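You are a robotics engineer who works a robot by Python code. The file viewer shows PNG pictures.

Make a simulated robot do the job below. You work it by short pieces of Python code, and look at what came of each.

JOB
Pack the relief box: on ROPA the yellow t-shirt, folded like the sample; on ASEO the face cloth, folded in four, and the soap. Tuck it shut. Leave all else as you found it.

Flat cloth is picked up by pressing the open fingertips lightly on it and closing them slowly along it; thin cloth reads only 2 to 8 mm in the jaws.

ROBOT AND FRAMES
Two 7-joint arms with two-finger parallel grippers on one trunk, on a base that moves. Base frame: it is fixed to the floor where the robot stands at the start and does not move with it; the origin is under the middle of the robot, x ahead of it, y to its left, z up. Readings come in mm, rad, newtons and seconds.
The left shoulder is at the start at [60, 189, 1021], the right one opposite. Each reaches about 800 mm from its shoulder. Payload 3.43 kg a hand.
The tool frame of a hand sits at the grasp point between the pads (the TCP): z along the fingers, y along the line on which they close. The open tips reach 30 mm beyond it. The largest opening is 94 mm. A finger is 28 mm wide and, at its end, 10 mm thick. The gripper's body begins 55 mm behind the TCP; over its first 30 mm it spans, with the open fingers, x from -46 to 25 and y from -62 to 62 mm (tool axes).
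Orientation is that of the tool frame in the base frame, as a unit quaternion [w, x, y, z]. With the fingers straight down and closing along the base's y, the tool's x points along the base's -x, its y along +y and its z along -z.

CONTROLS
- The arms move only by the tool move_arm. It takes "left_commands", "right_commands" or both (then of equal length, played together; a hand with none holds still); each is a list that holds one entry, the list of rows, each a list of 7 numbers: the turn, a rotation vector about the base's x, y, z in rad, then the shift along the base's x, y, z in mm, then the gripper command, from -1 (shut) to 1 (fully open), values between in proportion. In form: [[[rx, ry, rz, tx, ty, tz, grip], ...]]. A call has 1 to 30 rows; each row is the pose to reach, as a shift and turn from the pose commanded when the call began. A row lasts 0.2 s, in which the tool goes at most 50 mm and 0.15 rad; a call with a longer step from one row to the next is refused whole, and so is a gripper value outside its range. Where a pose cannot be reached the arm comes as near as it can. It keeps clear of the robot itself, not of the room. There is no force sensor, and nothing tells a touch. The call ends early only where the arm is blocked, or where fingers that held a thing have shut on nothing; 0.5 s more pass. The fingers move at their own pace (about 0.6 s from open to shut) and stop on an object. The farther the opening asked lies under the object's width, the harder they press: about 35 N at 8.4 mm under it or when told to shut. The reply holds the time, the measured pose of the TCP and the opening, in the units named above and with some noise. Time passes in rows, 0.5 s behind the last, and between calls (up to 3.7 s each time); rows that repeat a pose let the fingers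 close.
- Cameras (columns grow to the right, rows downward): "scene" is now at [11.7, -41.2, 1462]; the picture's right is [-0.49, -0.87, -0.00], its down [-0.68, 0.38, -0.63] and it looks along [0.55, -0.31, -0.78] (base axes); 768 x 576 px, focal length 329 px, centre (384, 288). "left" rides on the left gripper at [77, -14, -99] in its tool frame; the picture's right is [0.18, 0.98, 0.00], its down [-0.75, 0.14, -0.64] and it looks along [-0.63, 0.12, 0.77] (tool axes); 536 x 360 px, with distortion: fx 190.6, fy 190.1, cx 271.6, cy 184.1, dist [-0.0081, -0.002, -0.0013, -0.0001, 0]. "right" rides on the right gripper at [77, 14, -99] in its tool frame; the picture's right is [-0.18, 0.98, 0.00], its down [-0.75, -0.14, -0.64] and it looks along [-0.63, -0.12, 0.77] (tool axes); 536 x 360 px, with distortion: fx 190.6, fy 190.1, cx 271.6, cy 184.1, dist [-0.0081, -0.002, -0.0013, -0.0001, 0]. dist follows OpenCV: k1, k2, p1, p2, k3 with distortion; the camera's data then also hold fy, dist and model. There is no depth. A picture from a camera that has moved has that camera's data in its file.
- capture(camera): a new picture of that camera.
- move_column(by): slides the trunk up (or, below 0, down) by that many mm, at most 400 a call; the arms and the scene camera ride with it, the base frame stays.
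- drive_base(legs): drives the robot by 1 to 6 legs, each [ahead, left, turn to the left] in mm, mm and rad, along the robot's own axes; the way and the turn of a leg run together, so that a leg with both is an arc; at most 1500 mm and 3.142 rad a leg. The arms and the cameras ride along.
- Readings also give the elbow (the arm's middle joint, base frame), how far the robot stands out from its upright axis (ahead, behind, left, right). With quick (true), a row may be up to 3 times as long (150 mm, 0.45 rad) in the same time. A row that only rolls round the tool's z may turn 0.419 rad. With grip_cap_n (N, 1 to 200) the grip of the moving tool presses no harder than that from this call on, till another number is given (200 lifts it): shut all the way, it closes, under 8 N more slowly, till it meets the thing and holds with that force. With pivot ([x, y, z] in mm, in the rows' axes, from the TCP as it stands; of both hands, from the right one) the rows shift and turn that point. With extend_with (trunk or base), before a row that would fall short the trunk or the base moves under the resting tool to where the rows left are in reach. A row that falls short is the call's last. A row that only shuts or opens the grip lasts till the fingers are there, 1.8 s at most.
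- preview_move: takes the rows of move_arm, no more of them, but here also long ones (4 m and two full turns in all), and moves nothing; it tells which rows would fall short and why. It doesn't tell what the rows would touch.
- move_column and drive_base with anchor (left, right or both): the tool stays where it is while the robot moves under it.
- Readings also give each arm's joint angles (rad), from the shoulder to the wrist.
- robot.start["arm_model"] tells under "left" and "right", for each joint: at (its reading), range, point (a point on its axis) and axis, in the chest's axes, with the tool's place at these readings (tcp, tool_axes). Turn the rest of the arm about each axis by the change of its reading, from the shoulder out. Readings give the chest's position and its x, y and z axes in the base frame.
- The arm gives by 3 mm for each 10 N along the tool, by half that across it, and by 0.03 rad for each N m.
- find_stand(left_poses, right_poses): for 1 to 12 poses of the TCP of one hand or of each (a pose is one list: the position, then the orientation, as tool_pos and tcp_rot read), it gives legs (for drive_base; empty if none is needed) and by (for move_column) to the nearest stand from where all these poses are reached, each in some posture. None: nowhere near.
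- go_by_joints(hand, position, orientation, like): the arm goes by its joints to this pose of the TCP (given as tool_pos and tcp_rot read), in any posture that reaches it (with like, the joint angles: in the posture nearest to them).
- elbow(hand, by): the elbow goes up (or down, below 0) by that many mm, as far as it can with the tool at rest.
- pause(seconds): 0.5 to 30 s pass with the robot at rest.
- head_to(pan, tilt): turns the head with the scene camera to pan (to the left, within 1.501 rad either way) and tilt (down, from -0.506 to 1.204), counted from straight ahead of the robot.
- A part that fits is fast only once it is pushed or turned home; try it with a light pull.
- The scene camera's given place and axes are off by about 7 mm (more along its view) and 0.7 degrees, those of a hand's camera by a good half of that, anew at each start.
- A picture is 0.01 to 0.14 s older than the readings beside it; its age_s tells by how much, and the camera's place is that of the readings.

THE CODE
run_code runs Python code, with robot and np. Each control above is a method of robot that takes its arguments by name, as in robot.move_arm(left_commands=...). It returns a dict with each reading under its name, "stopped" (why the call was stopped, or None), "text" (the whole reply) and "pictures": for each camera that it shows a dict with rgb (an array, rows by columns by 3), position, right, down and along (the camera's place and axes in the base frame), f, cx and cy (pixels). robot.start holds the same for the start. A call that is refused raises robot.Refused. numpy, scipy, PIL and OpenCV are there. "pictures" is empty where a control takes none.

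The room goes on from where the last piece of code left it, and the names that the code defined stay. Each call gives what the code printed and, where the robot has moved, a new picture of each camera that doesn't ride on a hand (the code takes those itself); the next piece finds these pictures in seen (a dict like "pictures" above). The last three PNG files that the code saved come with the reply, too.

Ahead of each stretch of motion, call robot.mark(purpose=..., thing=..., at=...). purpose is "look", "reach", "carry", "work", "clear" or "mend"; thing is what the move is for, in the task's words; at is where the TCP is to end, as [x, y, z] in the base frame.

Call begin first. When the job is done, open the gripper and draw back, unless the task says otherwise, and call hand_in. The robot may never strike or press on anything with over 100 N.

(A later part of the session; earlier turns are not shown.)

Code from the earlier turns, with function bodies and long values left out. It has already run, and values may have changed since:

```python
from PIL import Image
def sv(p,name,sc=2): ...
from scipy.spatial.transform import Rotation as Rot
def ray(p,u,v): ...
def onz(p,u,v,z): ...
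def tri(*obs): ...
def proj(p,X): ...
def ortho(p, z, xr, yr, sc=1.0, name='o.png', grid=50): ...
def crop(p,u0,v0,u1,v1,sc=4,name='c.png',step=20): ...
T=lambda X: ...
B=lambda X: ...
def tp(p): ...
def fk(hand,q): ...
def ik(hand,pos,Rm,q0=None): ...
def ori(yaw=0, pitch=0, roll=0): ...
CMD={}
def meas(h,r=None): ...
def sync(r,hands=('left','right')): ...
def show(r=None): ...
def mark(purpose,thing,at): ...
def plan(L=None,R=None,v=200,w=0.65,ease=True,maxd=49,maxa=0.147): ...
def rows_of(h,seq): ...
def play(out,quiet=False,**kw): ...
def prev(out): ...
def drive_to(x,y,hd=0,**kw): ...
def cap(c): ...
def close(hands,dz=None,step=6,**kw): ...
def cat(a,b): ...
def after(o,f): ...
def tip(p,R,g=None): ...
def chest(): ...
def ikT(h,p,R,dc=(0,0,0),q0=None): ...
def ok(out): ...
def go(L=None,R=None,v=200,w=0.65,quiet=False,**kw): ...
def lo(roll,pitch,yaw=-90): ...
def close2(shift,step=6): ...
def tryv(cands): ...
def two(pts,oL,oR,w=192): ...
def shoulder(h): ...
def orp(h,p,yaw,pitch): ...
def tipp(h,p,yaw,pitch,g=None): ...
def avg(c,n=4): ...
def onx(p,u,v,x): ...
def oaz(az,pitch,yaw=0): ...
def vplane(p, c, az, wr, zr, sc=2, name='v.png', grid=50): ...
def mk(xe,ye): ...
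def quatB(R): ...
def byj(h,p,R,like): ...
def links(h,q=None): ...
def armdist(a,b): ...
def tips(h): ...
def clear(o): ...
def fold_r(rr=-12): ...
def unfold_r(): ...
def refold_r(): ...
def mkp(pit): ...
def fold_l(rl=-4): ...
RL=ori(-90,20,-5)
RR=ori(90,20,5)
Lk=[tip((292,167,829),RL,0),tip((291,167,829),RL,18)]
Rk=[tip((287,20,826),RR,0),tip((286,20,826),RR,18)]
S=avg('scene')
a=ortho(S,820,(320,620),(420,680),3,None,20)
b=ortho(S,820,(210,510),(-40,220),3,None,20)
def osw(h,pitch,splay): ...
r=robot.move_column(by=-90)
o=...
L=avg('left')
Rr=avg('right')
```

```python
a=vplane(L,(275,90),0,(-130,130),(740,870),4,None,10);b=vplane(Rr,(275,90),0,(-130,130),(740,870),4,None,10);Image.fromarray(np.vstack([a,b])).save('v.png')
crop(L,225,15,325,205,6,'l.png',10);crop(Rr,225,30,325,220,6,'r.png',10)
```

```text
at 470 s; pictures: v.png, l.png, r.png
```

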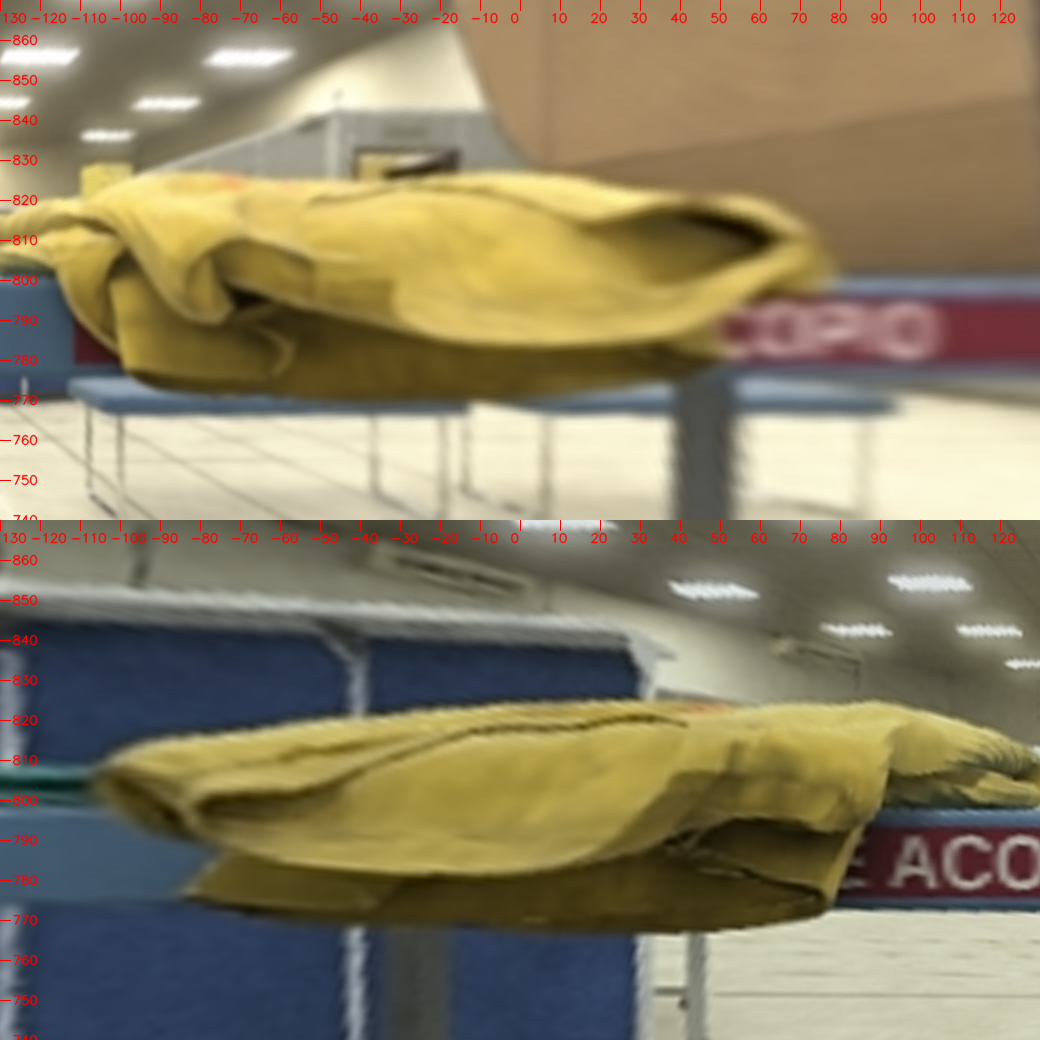

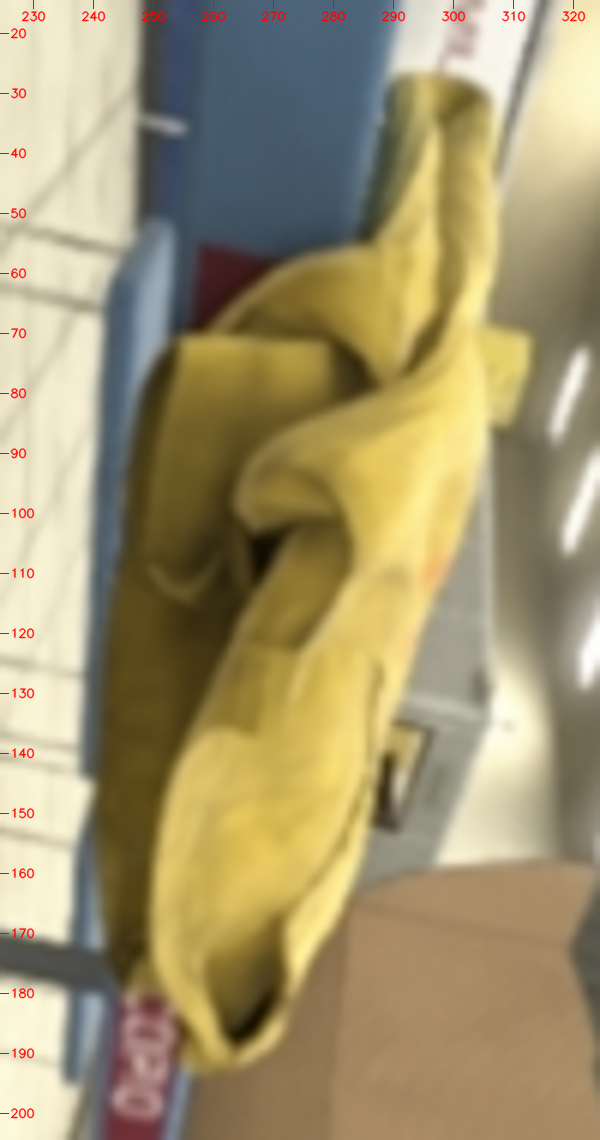

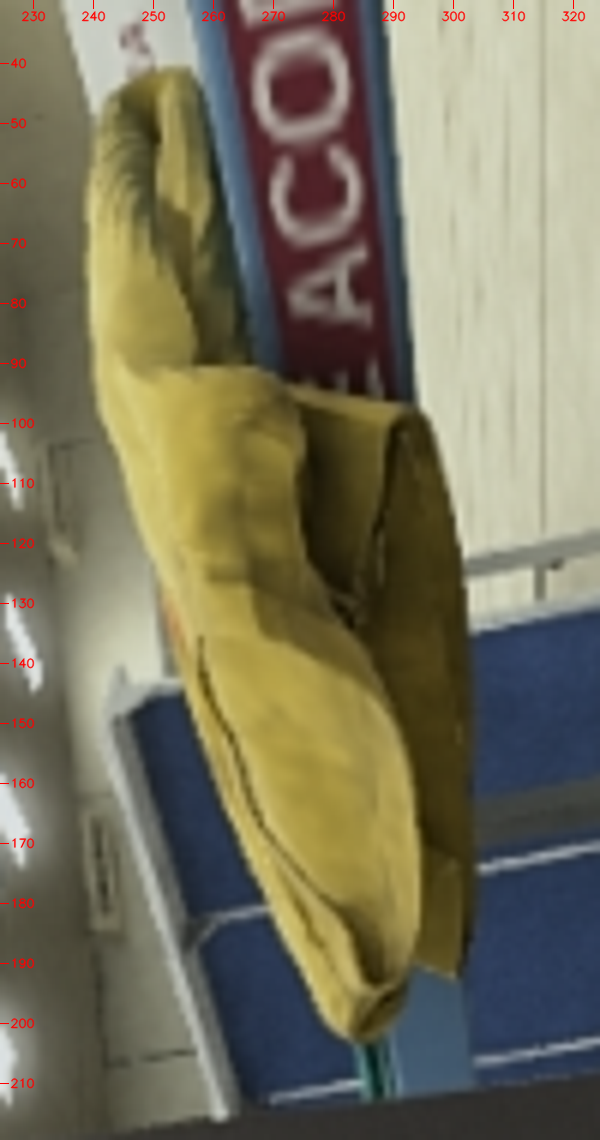

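```python
print(np.round(tri((L,254,71),(Rr,300,192))[0]),np.round(tri((L,250,180),(Rr,292,97))[0]))
RL=osw('left',88,8);RR=osw('right',88,8)
o=tryv([([tip((240,166,798),RL,92),tip((295,163,798),RL,92)],[tip((236,17,796),RR,92),tip((291,22,796),RR,92)],[90,60])])
mark('reach','yellow t-shirt',o['left'][-1][0]);play(o)
L=avg('left');Rr=avg('right');sv(L,'l.png');sv(Rr,'r.png')
```

```text
[285. 185. 776.] [292.  20. 780.]
0 ok
t 471.4 stopped None chest [-261.159   92.687 1151.6  ] hd 0.002599022162105502
  left [265.8 167.7 798.6] err [ 0.5  0.5 -0.4] rot err 0.004 gap 91.2 q [-0.316, 1.18, 1.187, 0.735, 0.173, -1.501, -1.574]
  right [262.3  18.1 797.2] err [0.9 0.3 0.2] rot err 0.001 gap 92.4 q [-0.312, 1.173, 1.204, 0.735, 0.176, -1.508, -1.571]
at 471 s; pictures: scene, l.png, r.png
```

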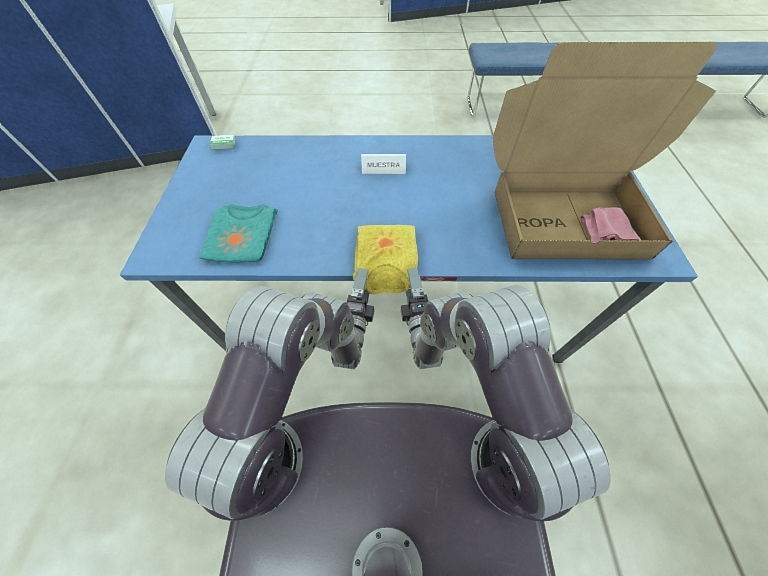

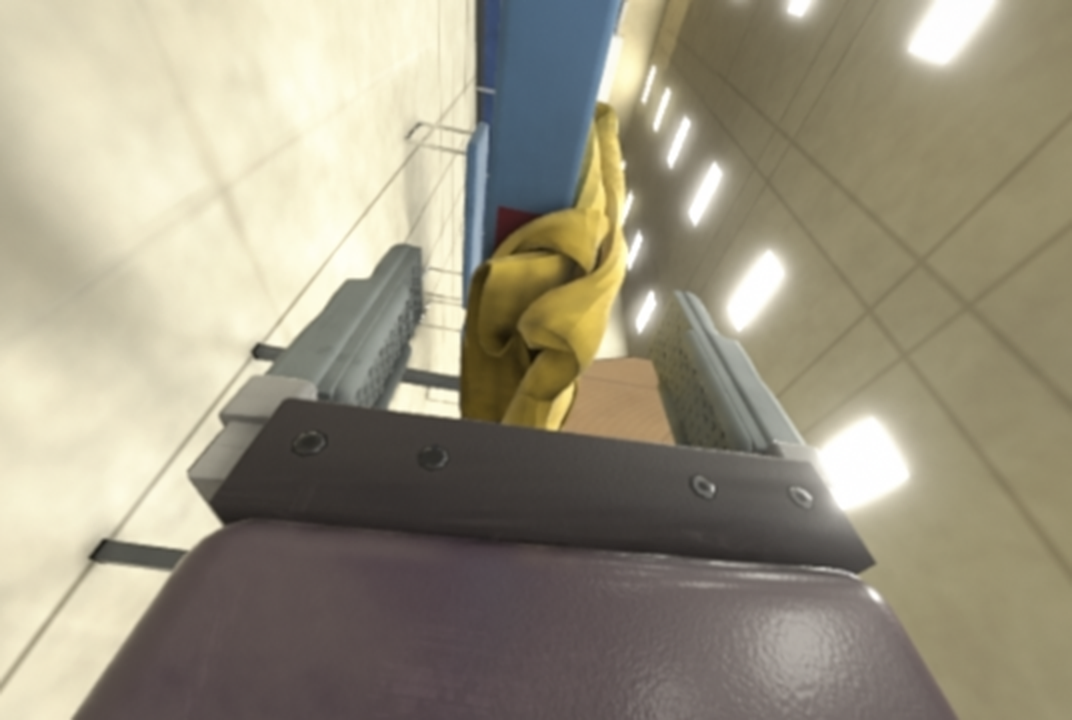

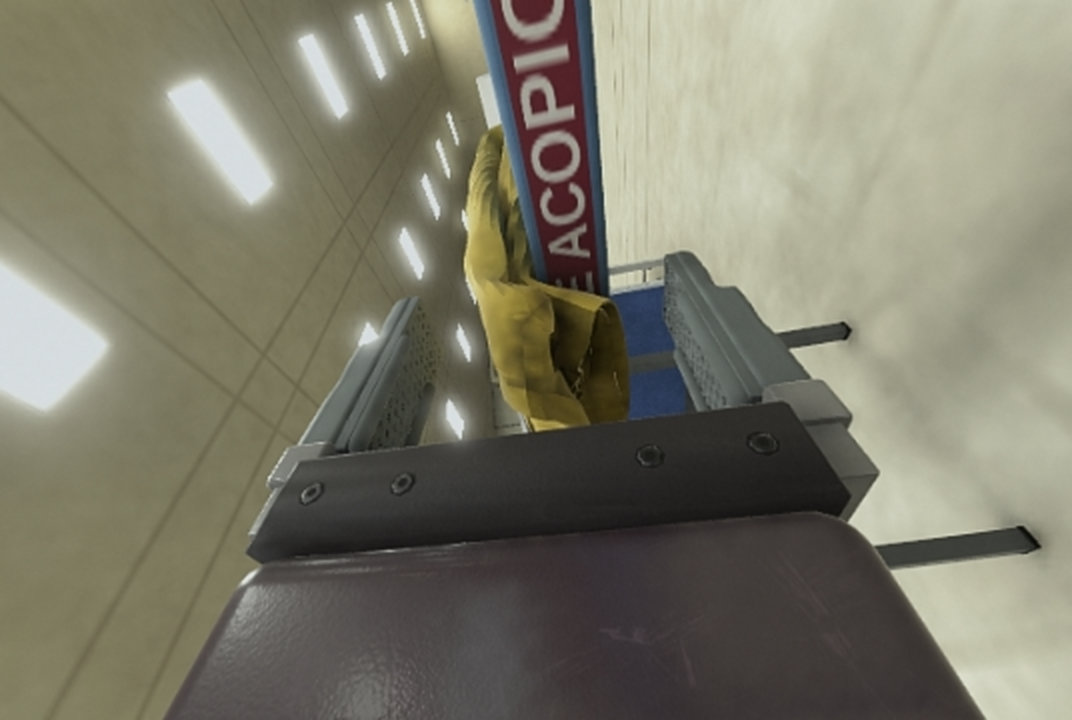

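```python
def cam(p): return T(np.array(p['position'],float))
def ony(p,u,v,y):
    c=cam(p);a=onz(p,u,v,c[2]-50);return c+(a-c)*(y-c[1])/(a[1]-c[1])
for y in (172,178,184): print('L hem',y,np.round(ony(L,244,132,y)))
for y in (2,8,14): print('R hem',y,np.round(ony(Rr,304,149,y)))
for y in (183,188): print('banner',np.round(ony(L,249,104,y)))
for x in (298,302,306): 
    c=cam(Rr);a=onz(Rr,303,120,c[2]-50);print(np.round(c+(a-c)*(x-c[0])/(a[0]-c[0])))
crop(L,190,80,350,220,7,'l.png',10);crop(Rr,190,80,350,220,7,'r.png',10)
```

```text
L hem 172 [288. 172. 781.]
L hem 178 [279. 178. 782.]
L hem 184 [270. 184. 783.]
R hem 2 [284.   2. 770.]
R hem 8 [291.   8. 769.]
R hem 14 [298.  14. 768.]
banner [291. 183. 781.]
banner [279. 188. 782.]
[298. -14. 767.]
[302. -12. 767.]
[306.  -9. 766.]
at 471 s; pictures: l.png, r.png
```

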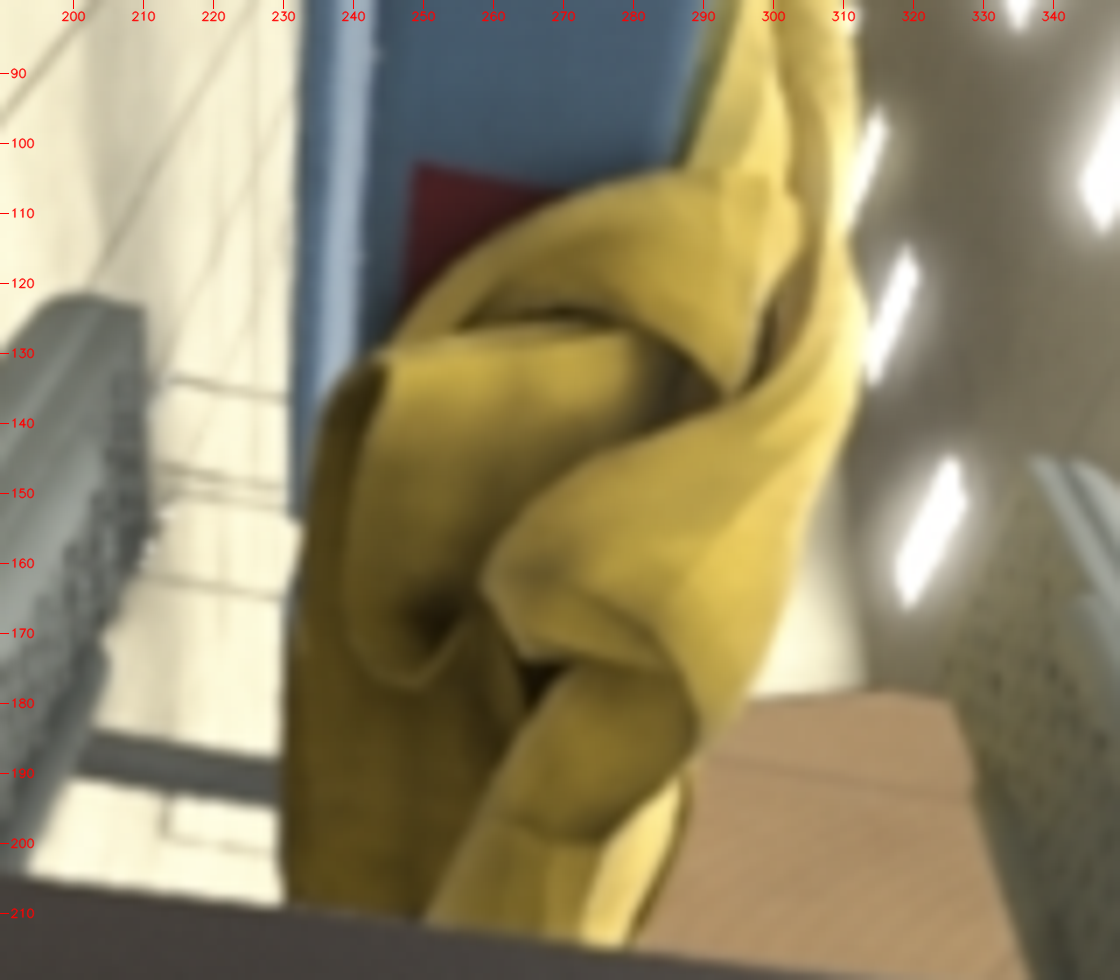

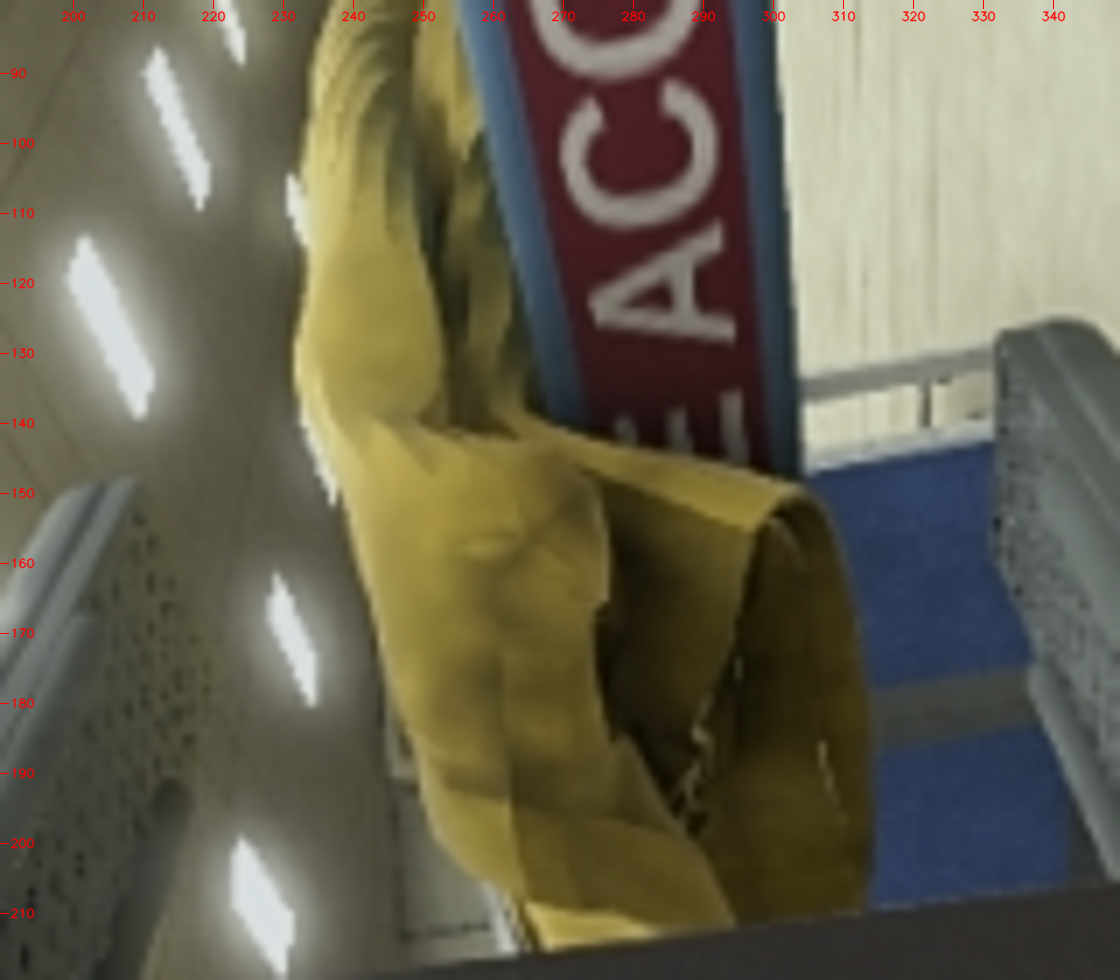

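```python
def scoop(x0,y,R,dz):
    ks=[(x0,764,86),(x0-1,770,80),(x0-9,780,66),(x0-8,791,44),(x0-4,798,22),(x0-3,801,10),(x0-3,801,0)]
    return [tip((x,y,zl+dz+g/2+(0 if g else 5)),R,g) for x,zl,g in ks]
Lk=scoop(298,163,RL,1);Rk=scoop(295,22,RR,-1)
o={'left':[list(k) for k in Lk],'right':[list(k) for k in Rk]}
# one row per step, with a halfway row between, so that the jaws keep pace
for h in o:
    s=[list(CMD[h])]+o[h];n=[]
    for a,b in zip(s[:-1],s[1:]): n+=[((a[0]+b[0])/2,b[1],(a[2]+b[2])/2),(b[0],b[1],b[2])]
    o[h]=n
ok(o);play(o)
L=avg('left');Rr=avg('right');crop(L,190,60,350,220,7,'l.png',10);crop(Rr,190,60,350,220,7,'r.png',10);S=avg('scene');crop(S,340,215,435,320,9,'c.png',10)
```

```text
t 480.4 stopped None chest [-261.376   92.632 1151.6  ] hd 0.002599022162105502
  left [265.8 166.8 807.7] err [ 0.5 -0.4 -0.3] rot err 0.003 gap 7.9 q [-0.318, 1.133, 1.204, 0.766, 0.173, -1.501, -1.574]
  right [262.   17.4 805.5] err [-0.3 -0.5 -0.5] rot err 0.003 gap 8.4 q [-0.311, 1.129, 1.222, 0.764, 0.175, -1.508, -1.571]
at 480 s; pictures: scene, l.png, r.png, c.png
```

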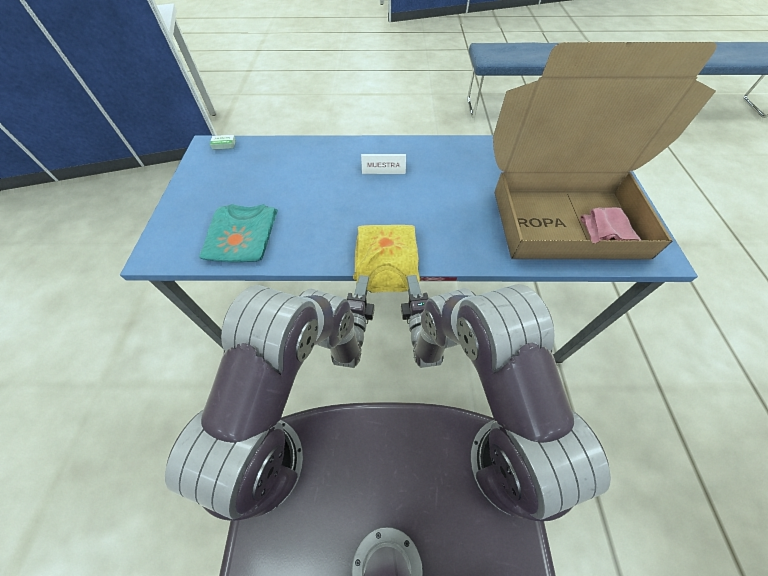

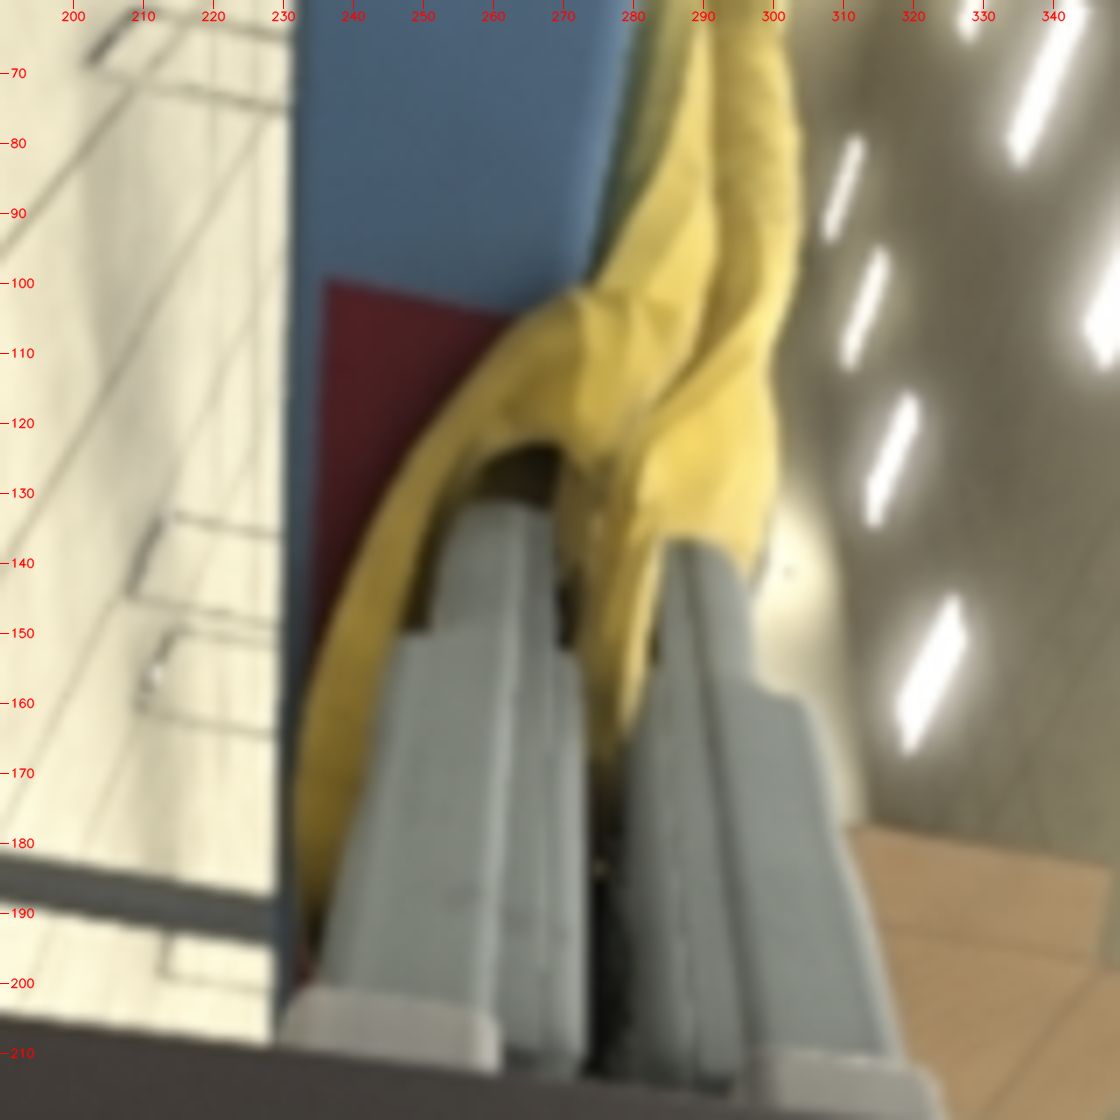

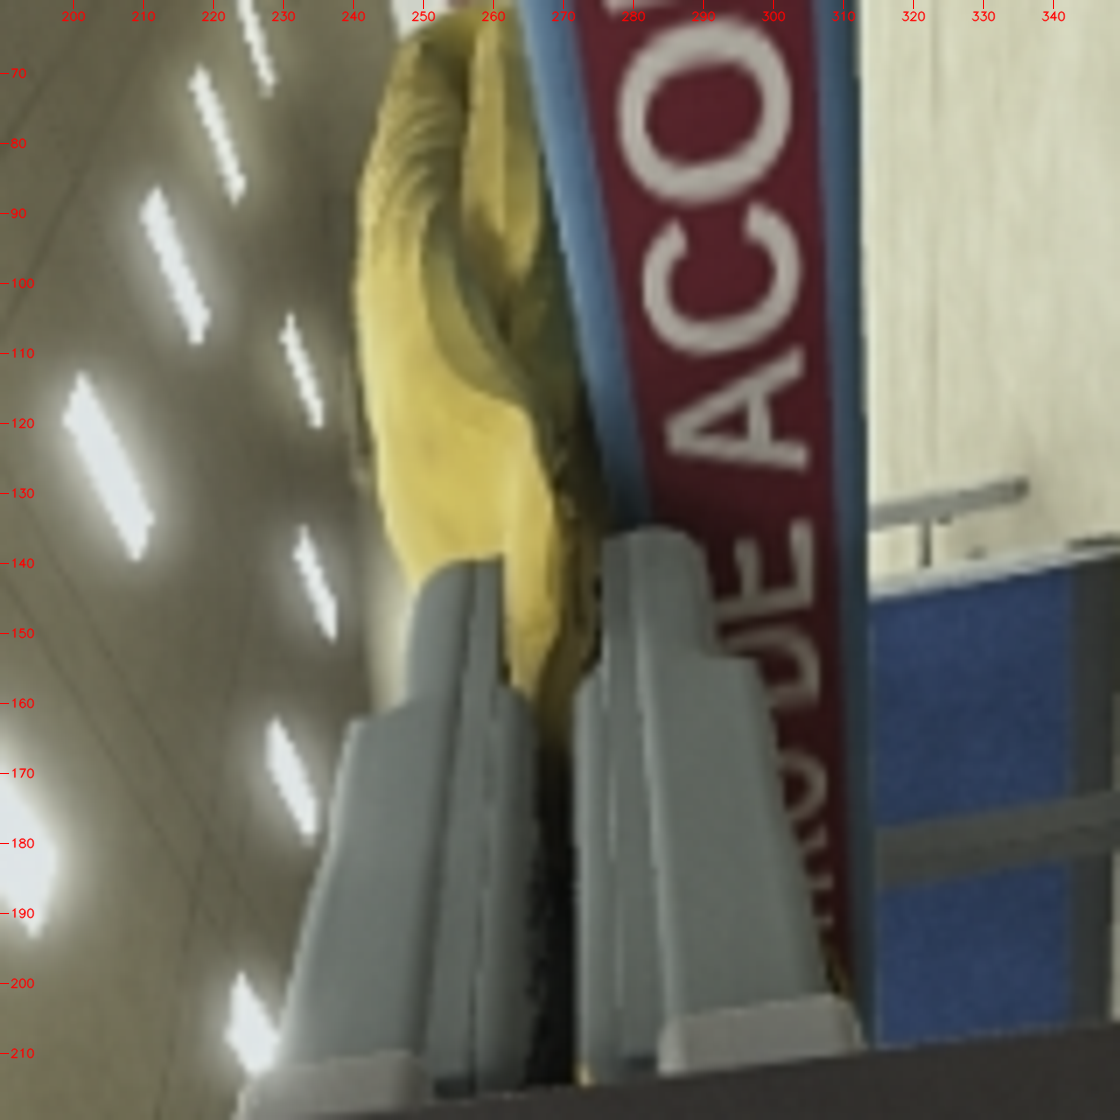

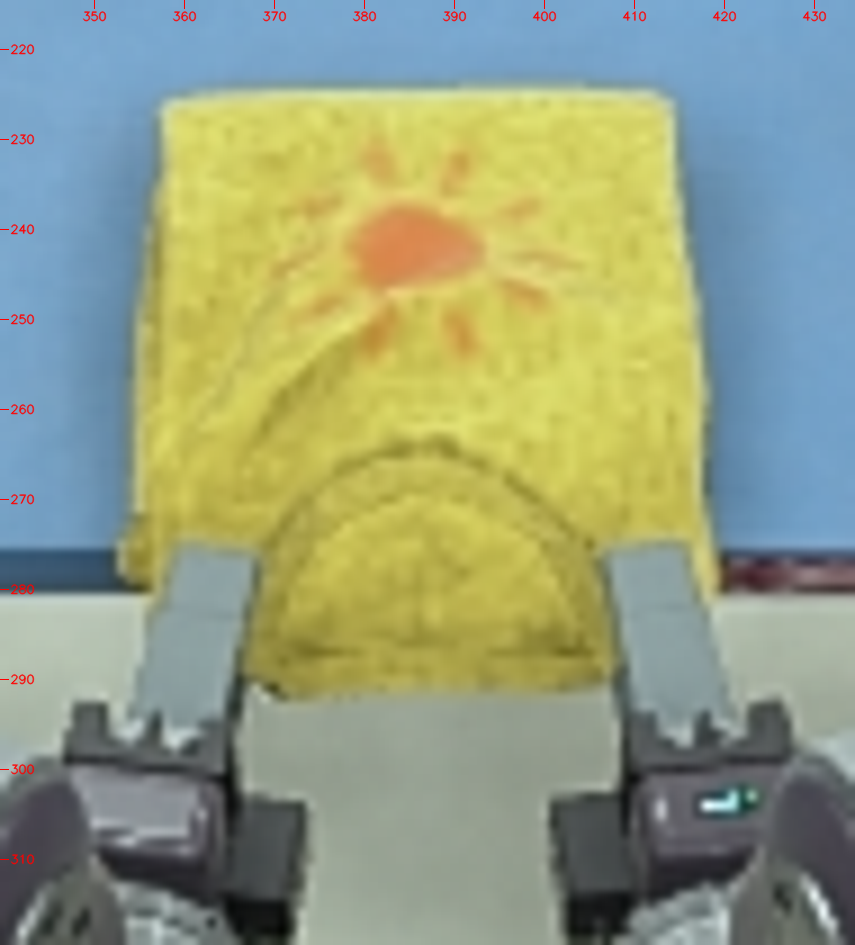

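```python
def both(x,z,pitch,yc=92.5,g=0,half=70.5,sp=8):
    return tip((x+1.5,yc+half,z+1),osw('left',pitch,sp),g),tip((x-1.5,yc-half,z-1),osw('right',pitch,sp),g)
ks=[both(292,825,82),both(305,880,62),both(330,945,40),both(338,1025,18)]
o=tryv([([k[0] for k in ks],[k[1] for k in ks],[70,110,120,120])])
clear(o)
```

```text
0 ok
[(149, np.float64(1.06), np.float64(1.06)), (149, np.float64(0.91), np.float64(0.91)), (149, np.float64(0.73), np.float64(0.73)), (149, np.float64(0.57), np.float64(0.57)), (149, np.float64(0.45), np.float64(0.44)), (149, np.float64(0.37), np.float64(0.36)), (149, np.float64(0.34), np.float64(0.32)), (149, np.float64(0.33), np.float64(0.31)), (149, np.float64(0.33), np.float64(0.3)), (149, np.float64(0.37), np.float64(0.34)), (149, np.float64(0.43), np.float64(0.4)), (149, np.float64(0.47), np.float64(0.44))]
at 480 s; pictures: scene
```

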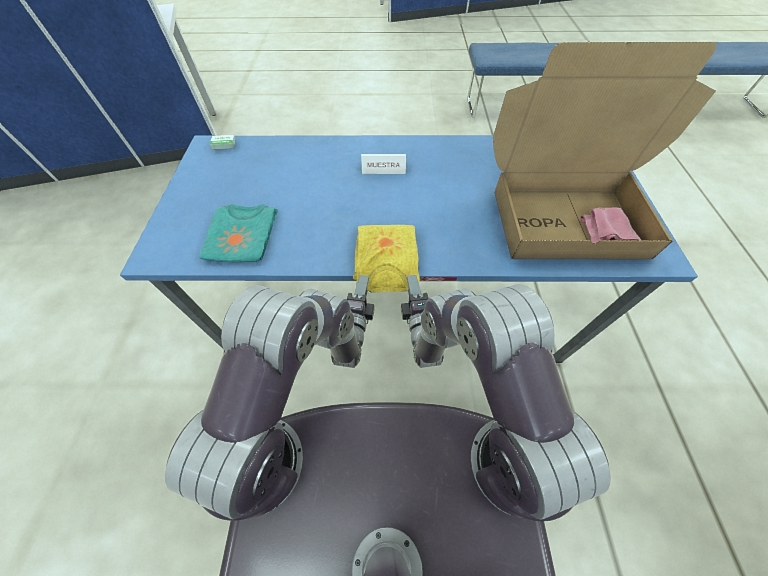

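```python
mark('carry','yellow t-shirt',(410,-350,845));play(o)
r=robot.move_column(by=100);sync(r);show(r)
L=avg('left');Rr=avg('right');sv(L,'l.png');sv(Rr,'r.png');S=avg('scene');crop(S,320,130,450,290,6,'c.png',10)
```

```text
t 484.5 stopped None chest [-260.628   92.776 1158.7  ] hd 0.002599022162105502
  left [ 330.2  166.8 1053.4] err [-0.1 -0.4 -0.9] rot err 0.002 gap 7.7 q [-0.187, 0.459, 0.579, 1.052, 0.124, 0.719, -1.491]
  right [ 327.    17.4 1051.7] err [-0.3 -0.4 -0.6] rot err 0.004 gap 8.2 q [-0.178, 0.367, 0.78, 0.906, 0.115, 0.754, -1.48]
t 486.3 stopped None chest [-260.195   92.886 1255.9  ] hd 0.002599022162105502
  left [ 330.4  166.7 1152.2] err [0. 0. 0.] rot err 0.000 gap 7.7 q [-0.187, 0.463, 0.562, 1.068, 0.124, 0.719, -1.491]
  right [ 327.8   18.  1151. ] err [0. 0. 0.] rot err 0.000 gap 8.2 q [-0.178, 0.389, 0.71, 0.969, 0.117, 0.74, -1.482]
at 487 s; pictures: scene, l.png, r.png, c.png
```

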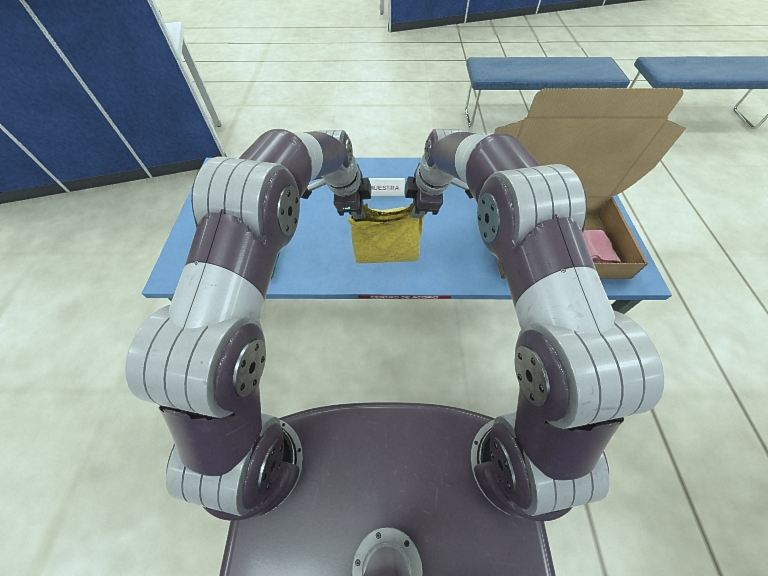

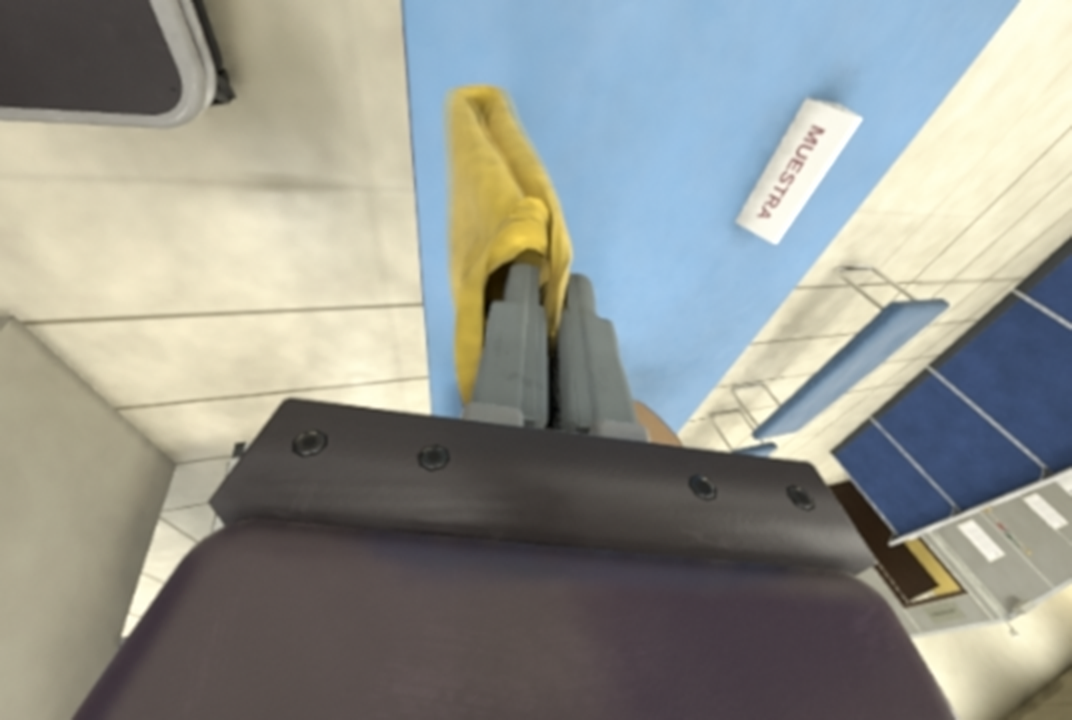

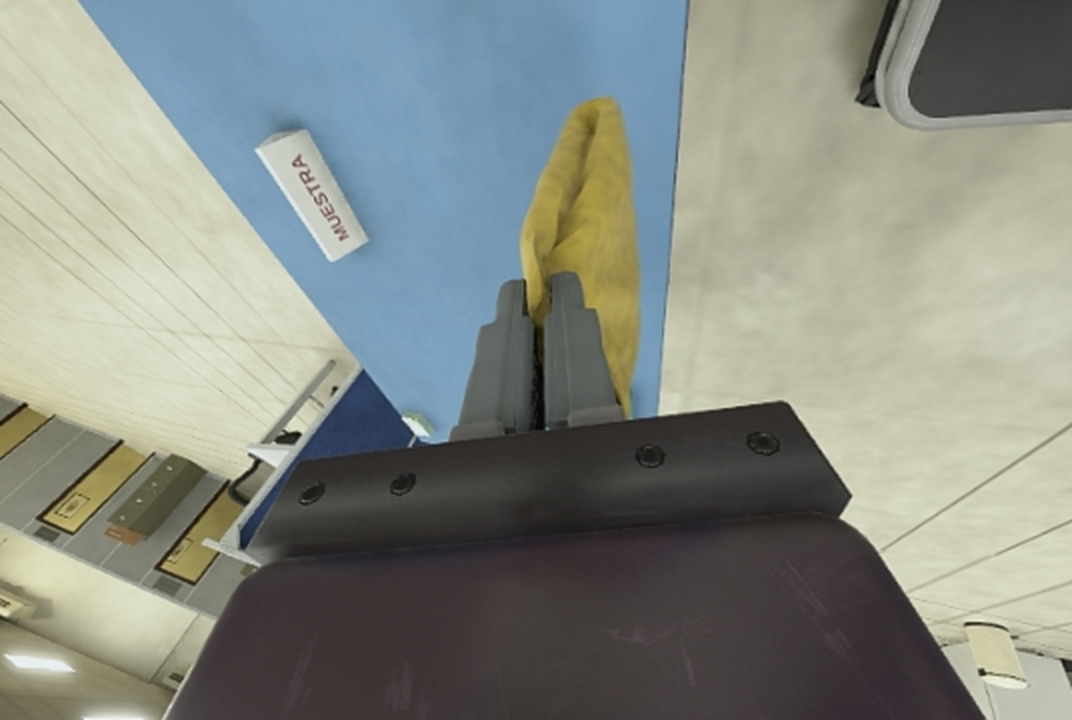

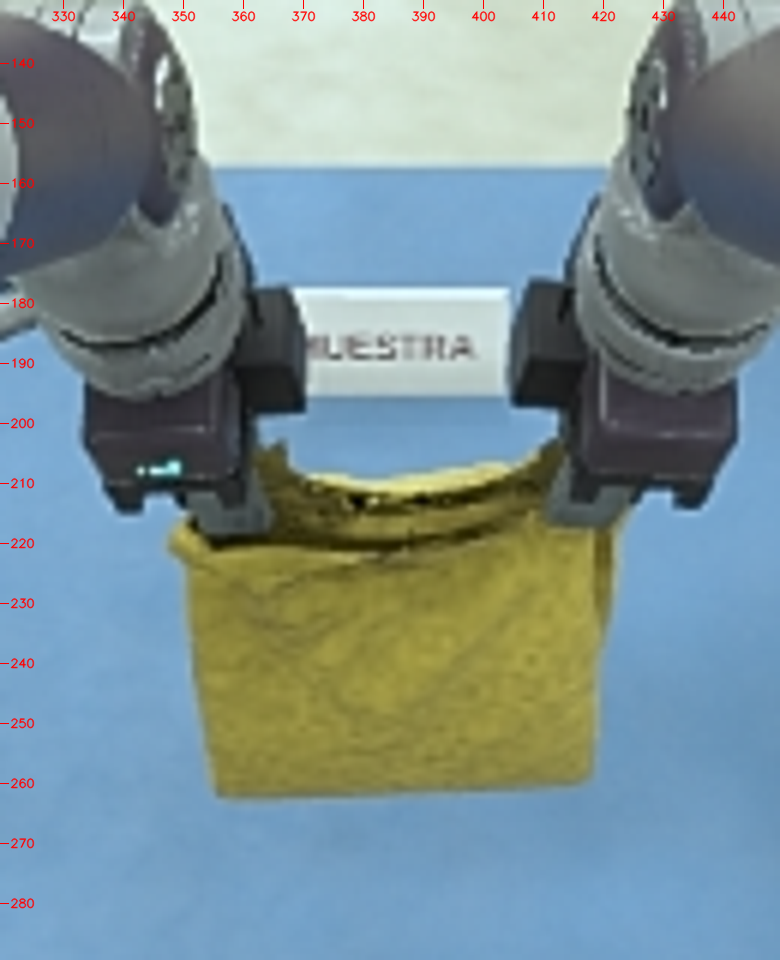

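```python
drive_to(-35,-402)
print(np.round(tips('left')),np.round(tips('right')))
L=avg('left');Rr=avg('right');sv(L,'l.png');sv(Rr,'r.png');S=avg('scene');ortho(S,803,(330,700),(-740,-260),2.2,'o.png',20)
```

```text
t 490.0 stopped None chest [ -25.784 -408.876 1255.8  ] hd 0.0015990221621055012
  left [ 564.3 -334.  1153.3] err [0. 0. 0.] rot err 0.000 gap 7.7 q [-0.185, 0.457, 0.562, 1.072, 0.124, 0.719, -1.492]
  right [ 561.2 -482.9 1151.6] err [0. 0. 0.] rot err 0.000 gap 8.2 q [-0.182, 0.384, 0.71, 0.972, 0.115, 0.738, -1.48]
[ 573. -338. 1125.] [ 570. -479. 1123.]
at 491 s; pictures: scene, l.png, r.png, o.png
```

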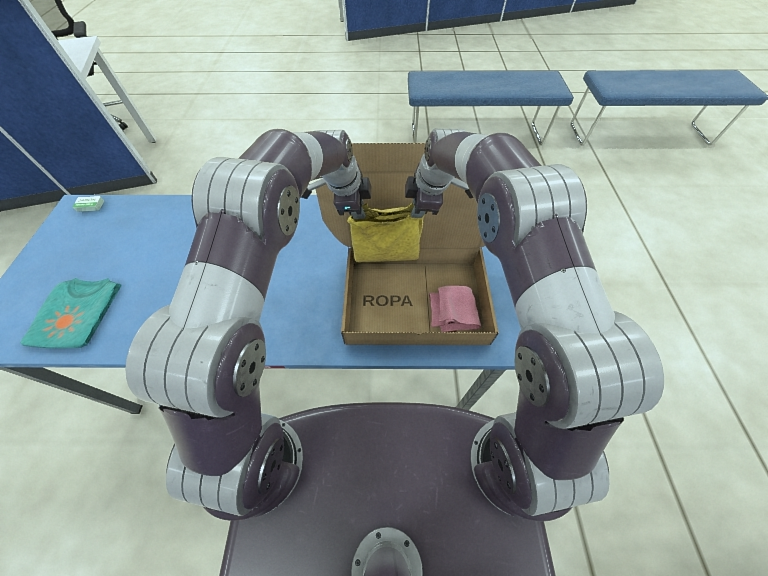

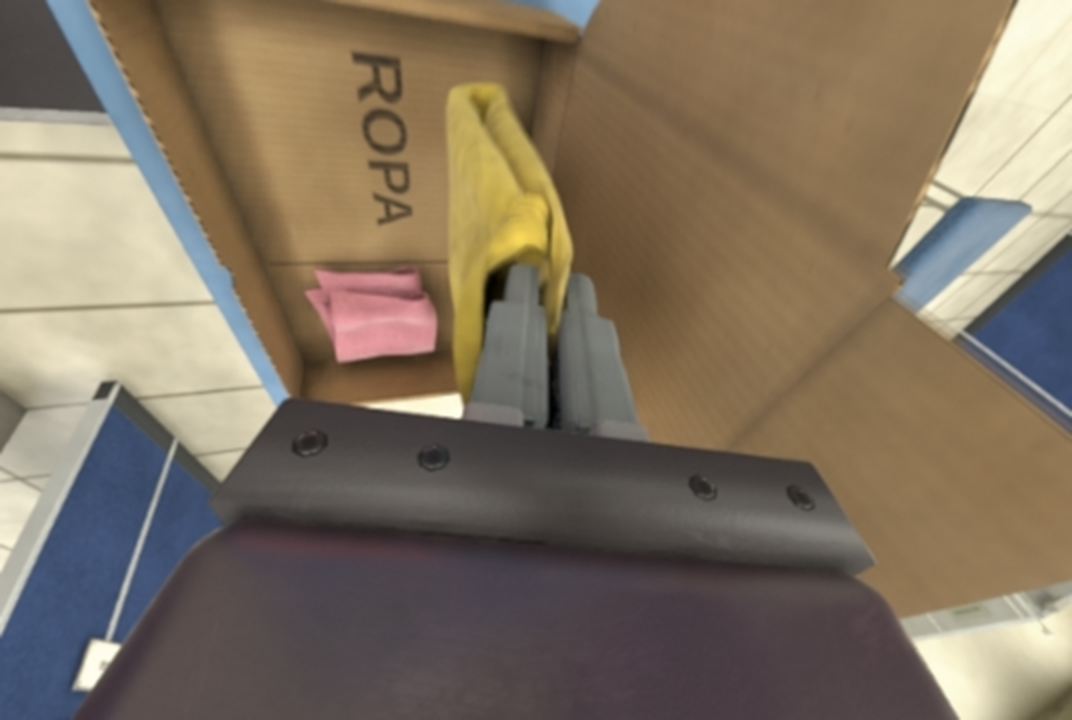

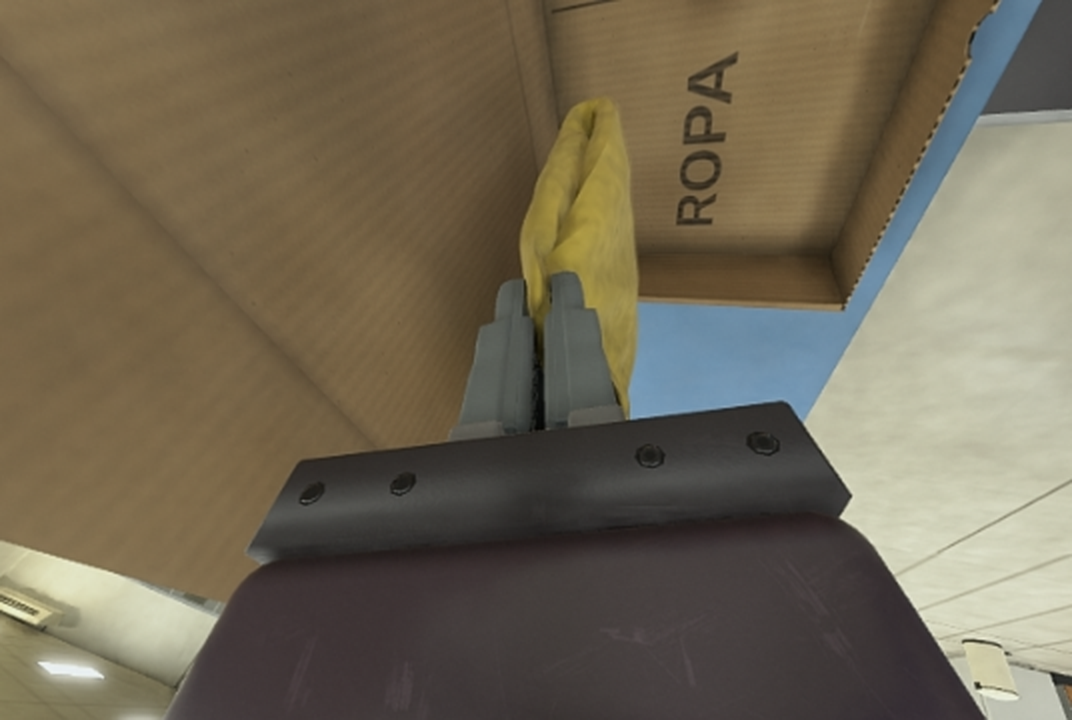

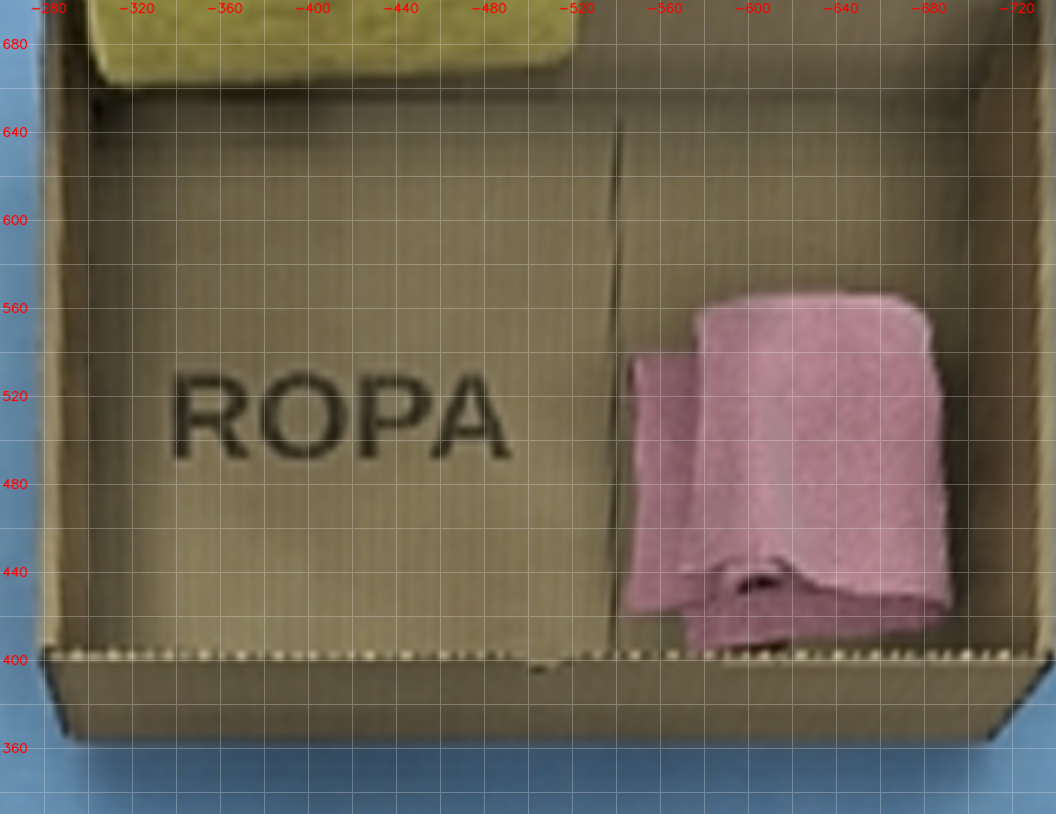

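```python
YC=-418
ks=[both(x,z,p,YC) for x,z,p in [(600,1065,20),(618,1015,24),(612,992,28),(570,963,32),(510,910,30),(465,865,24),(443,836,16)]]
o=tryv([([k[0] for k in ks],[k[1] for k in ks],[130,100,80,110,110,100,70])]);clear(o)
play(o)
L=avg('left');Rr=avg('right');sv(L,'l.png');sv(Rr,'r.png');S=avg('scene');ortho(S,820,(330,700),(-740,-260),2.2,'o.png',20)
```

```text
0 ok
[(149, np.float64(0.5), np.float64(0.43)), (149, np.float64(0.57), np.float64(0.49)), (149, np.float64(0.64), np.float64(0.56)), (149, np.float64(0.69), np.float64(0.61)), (149, np.float64(0.73), np.float64(0.65)), (149, np.float64(0.74), np.float64(0.67)), (149, np.float64(0.72), np.float64(0.64)), (149, np.float64(0.68), np.float64(0.59)), (149, np.float64(0.59), np.float64(0.5)), (149, np.float64(0.5), np.float64(0.42)), (149, np.float64(0.45), np.float64(0.38)), (149, np.float64(0.41), np.float64(0.35)), (149, np.float64(0.39), np.float64(0.33)), (149, np.float64(0.39), np.float64(0.33)), (149, np.float64(0.4), np.float64(0.35)), (149, np.float64(0.42), np.float64(0.38)), (149, np.float64(0.47), np.float64(0.44)), (149, np.float64(0.53), np.float64(0.52)), (149, np.float64(0.56), np.float64(0.55))]
t 495.7 stopped None chest [ -27.609 -405.51  1256.8  ] hd 0.005599022162105505
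  left [ 436.7 -342.   865.9] err [0.4 1.4 0.3] rot err 0.003 gap 7.7 q [-0.274, 0.574, 1.435, 0.689, 0.429, 0.15, -1.735]
  right [ 432.6 -490.3  864.1] err [-0.7  2.4  0.5] rot err 0.005 gap 8.2 q [-0.216, 0.55, 1.449, 0.733, 0.586, 0.127, -1.943]
at 498 s; pictures: scene, l.png, r.png, o.png
```

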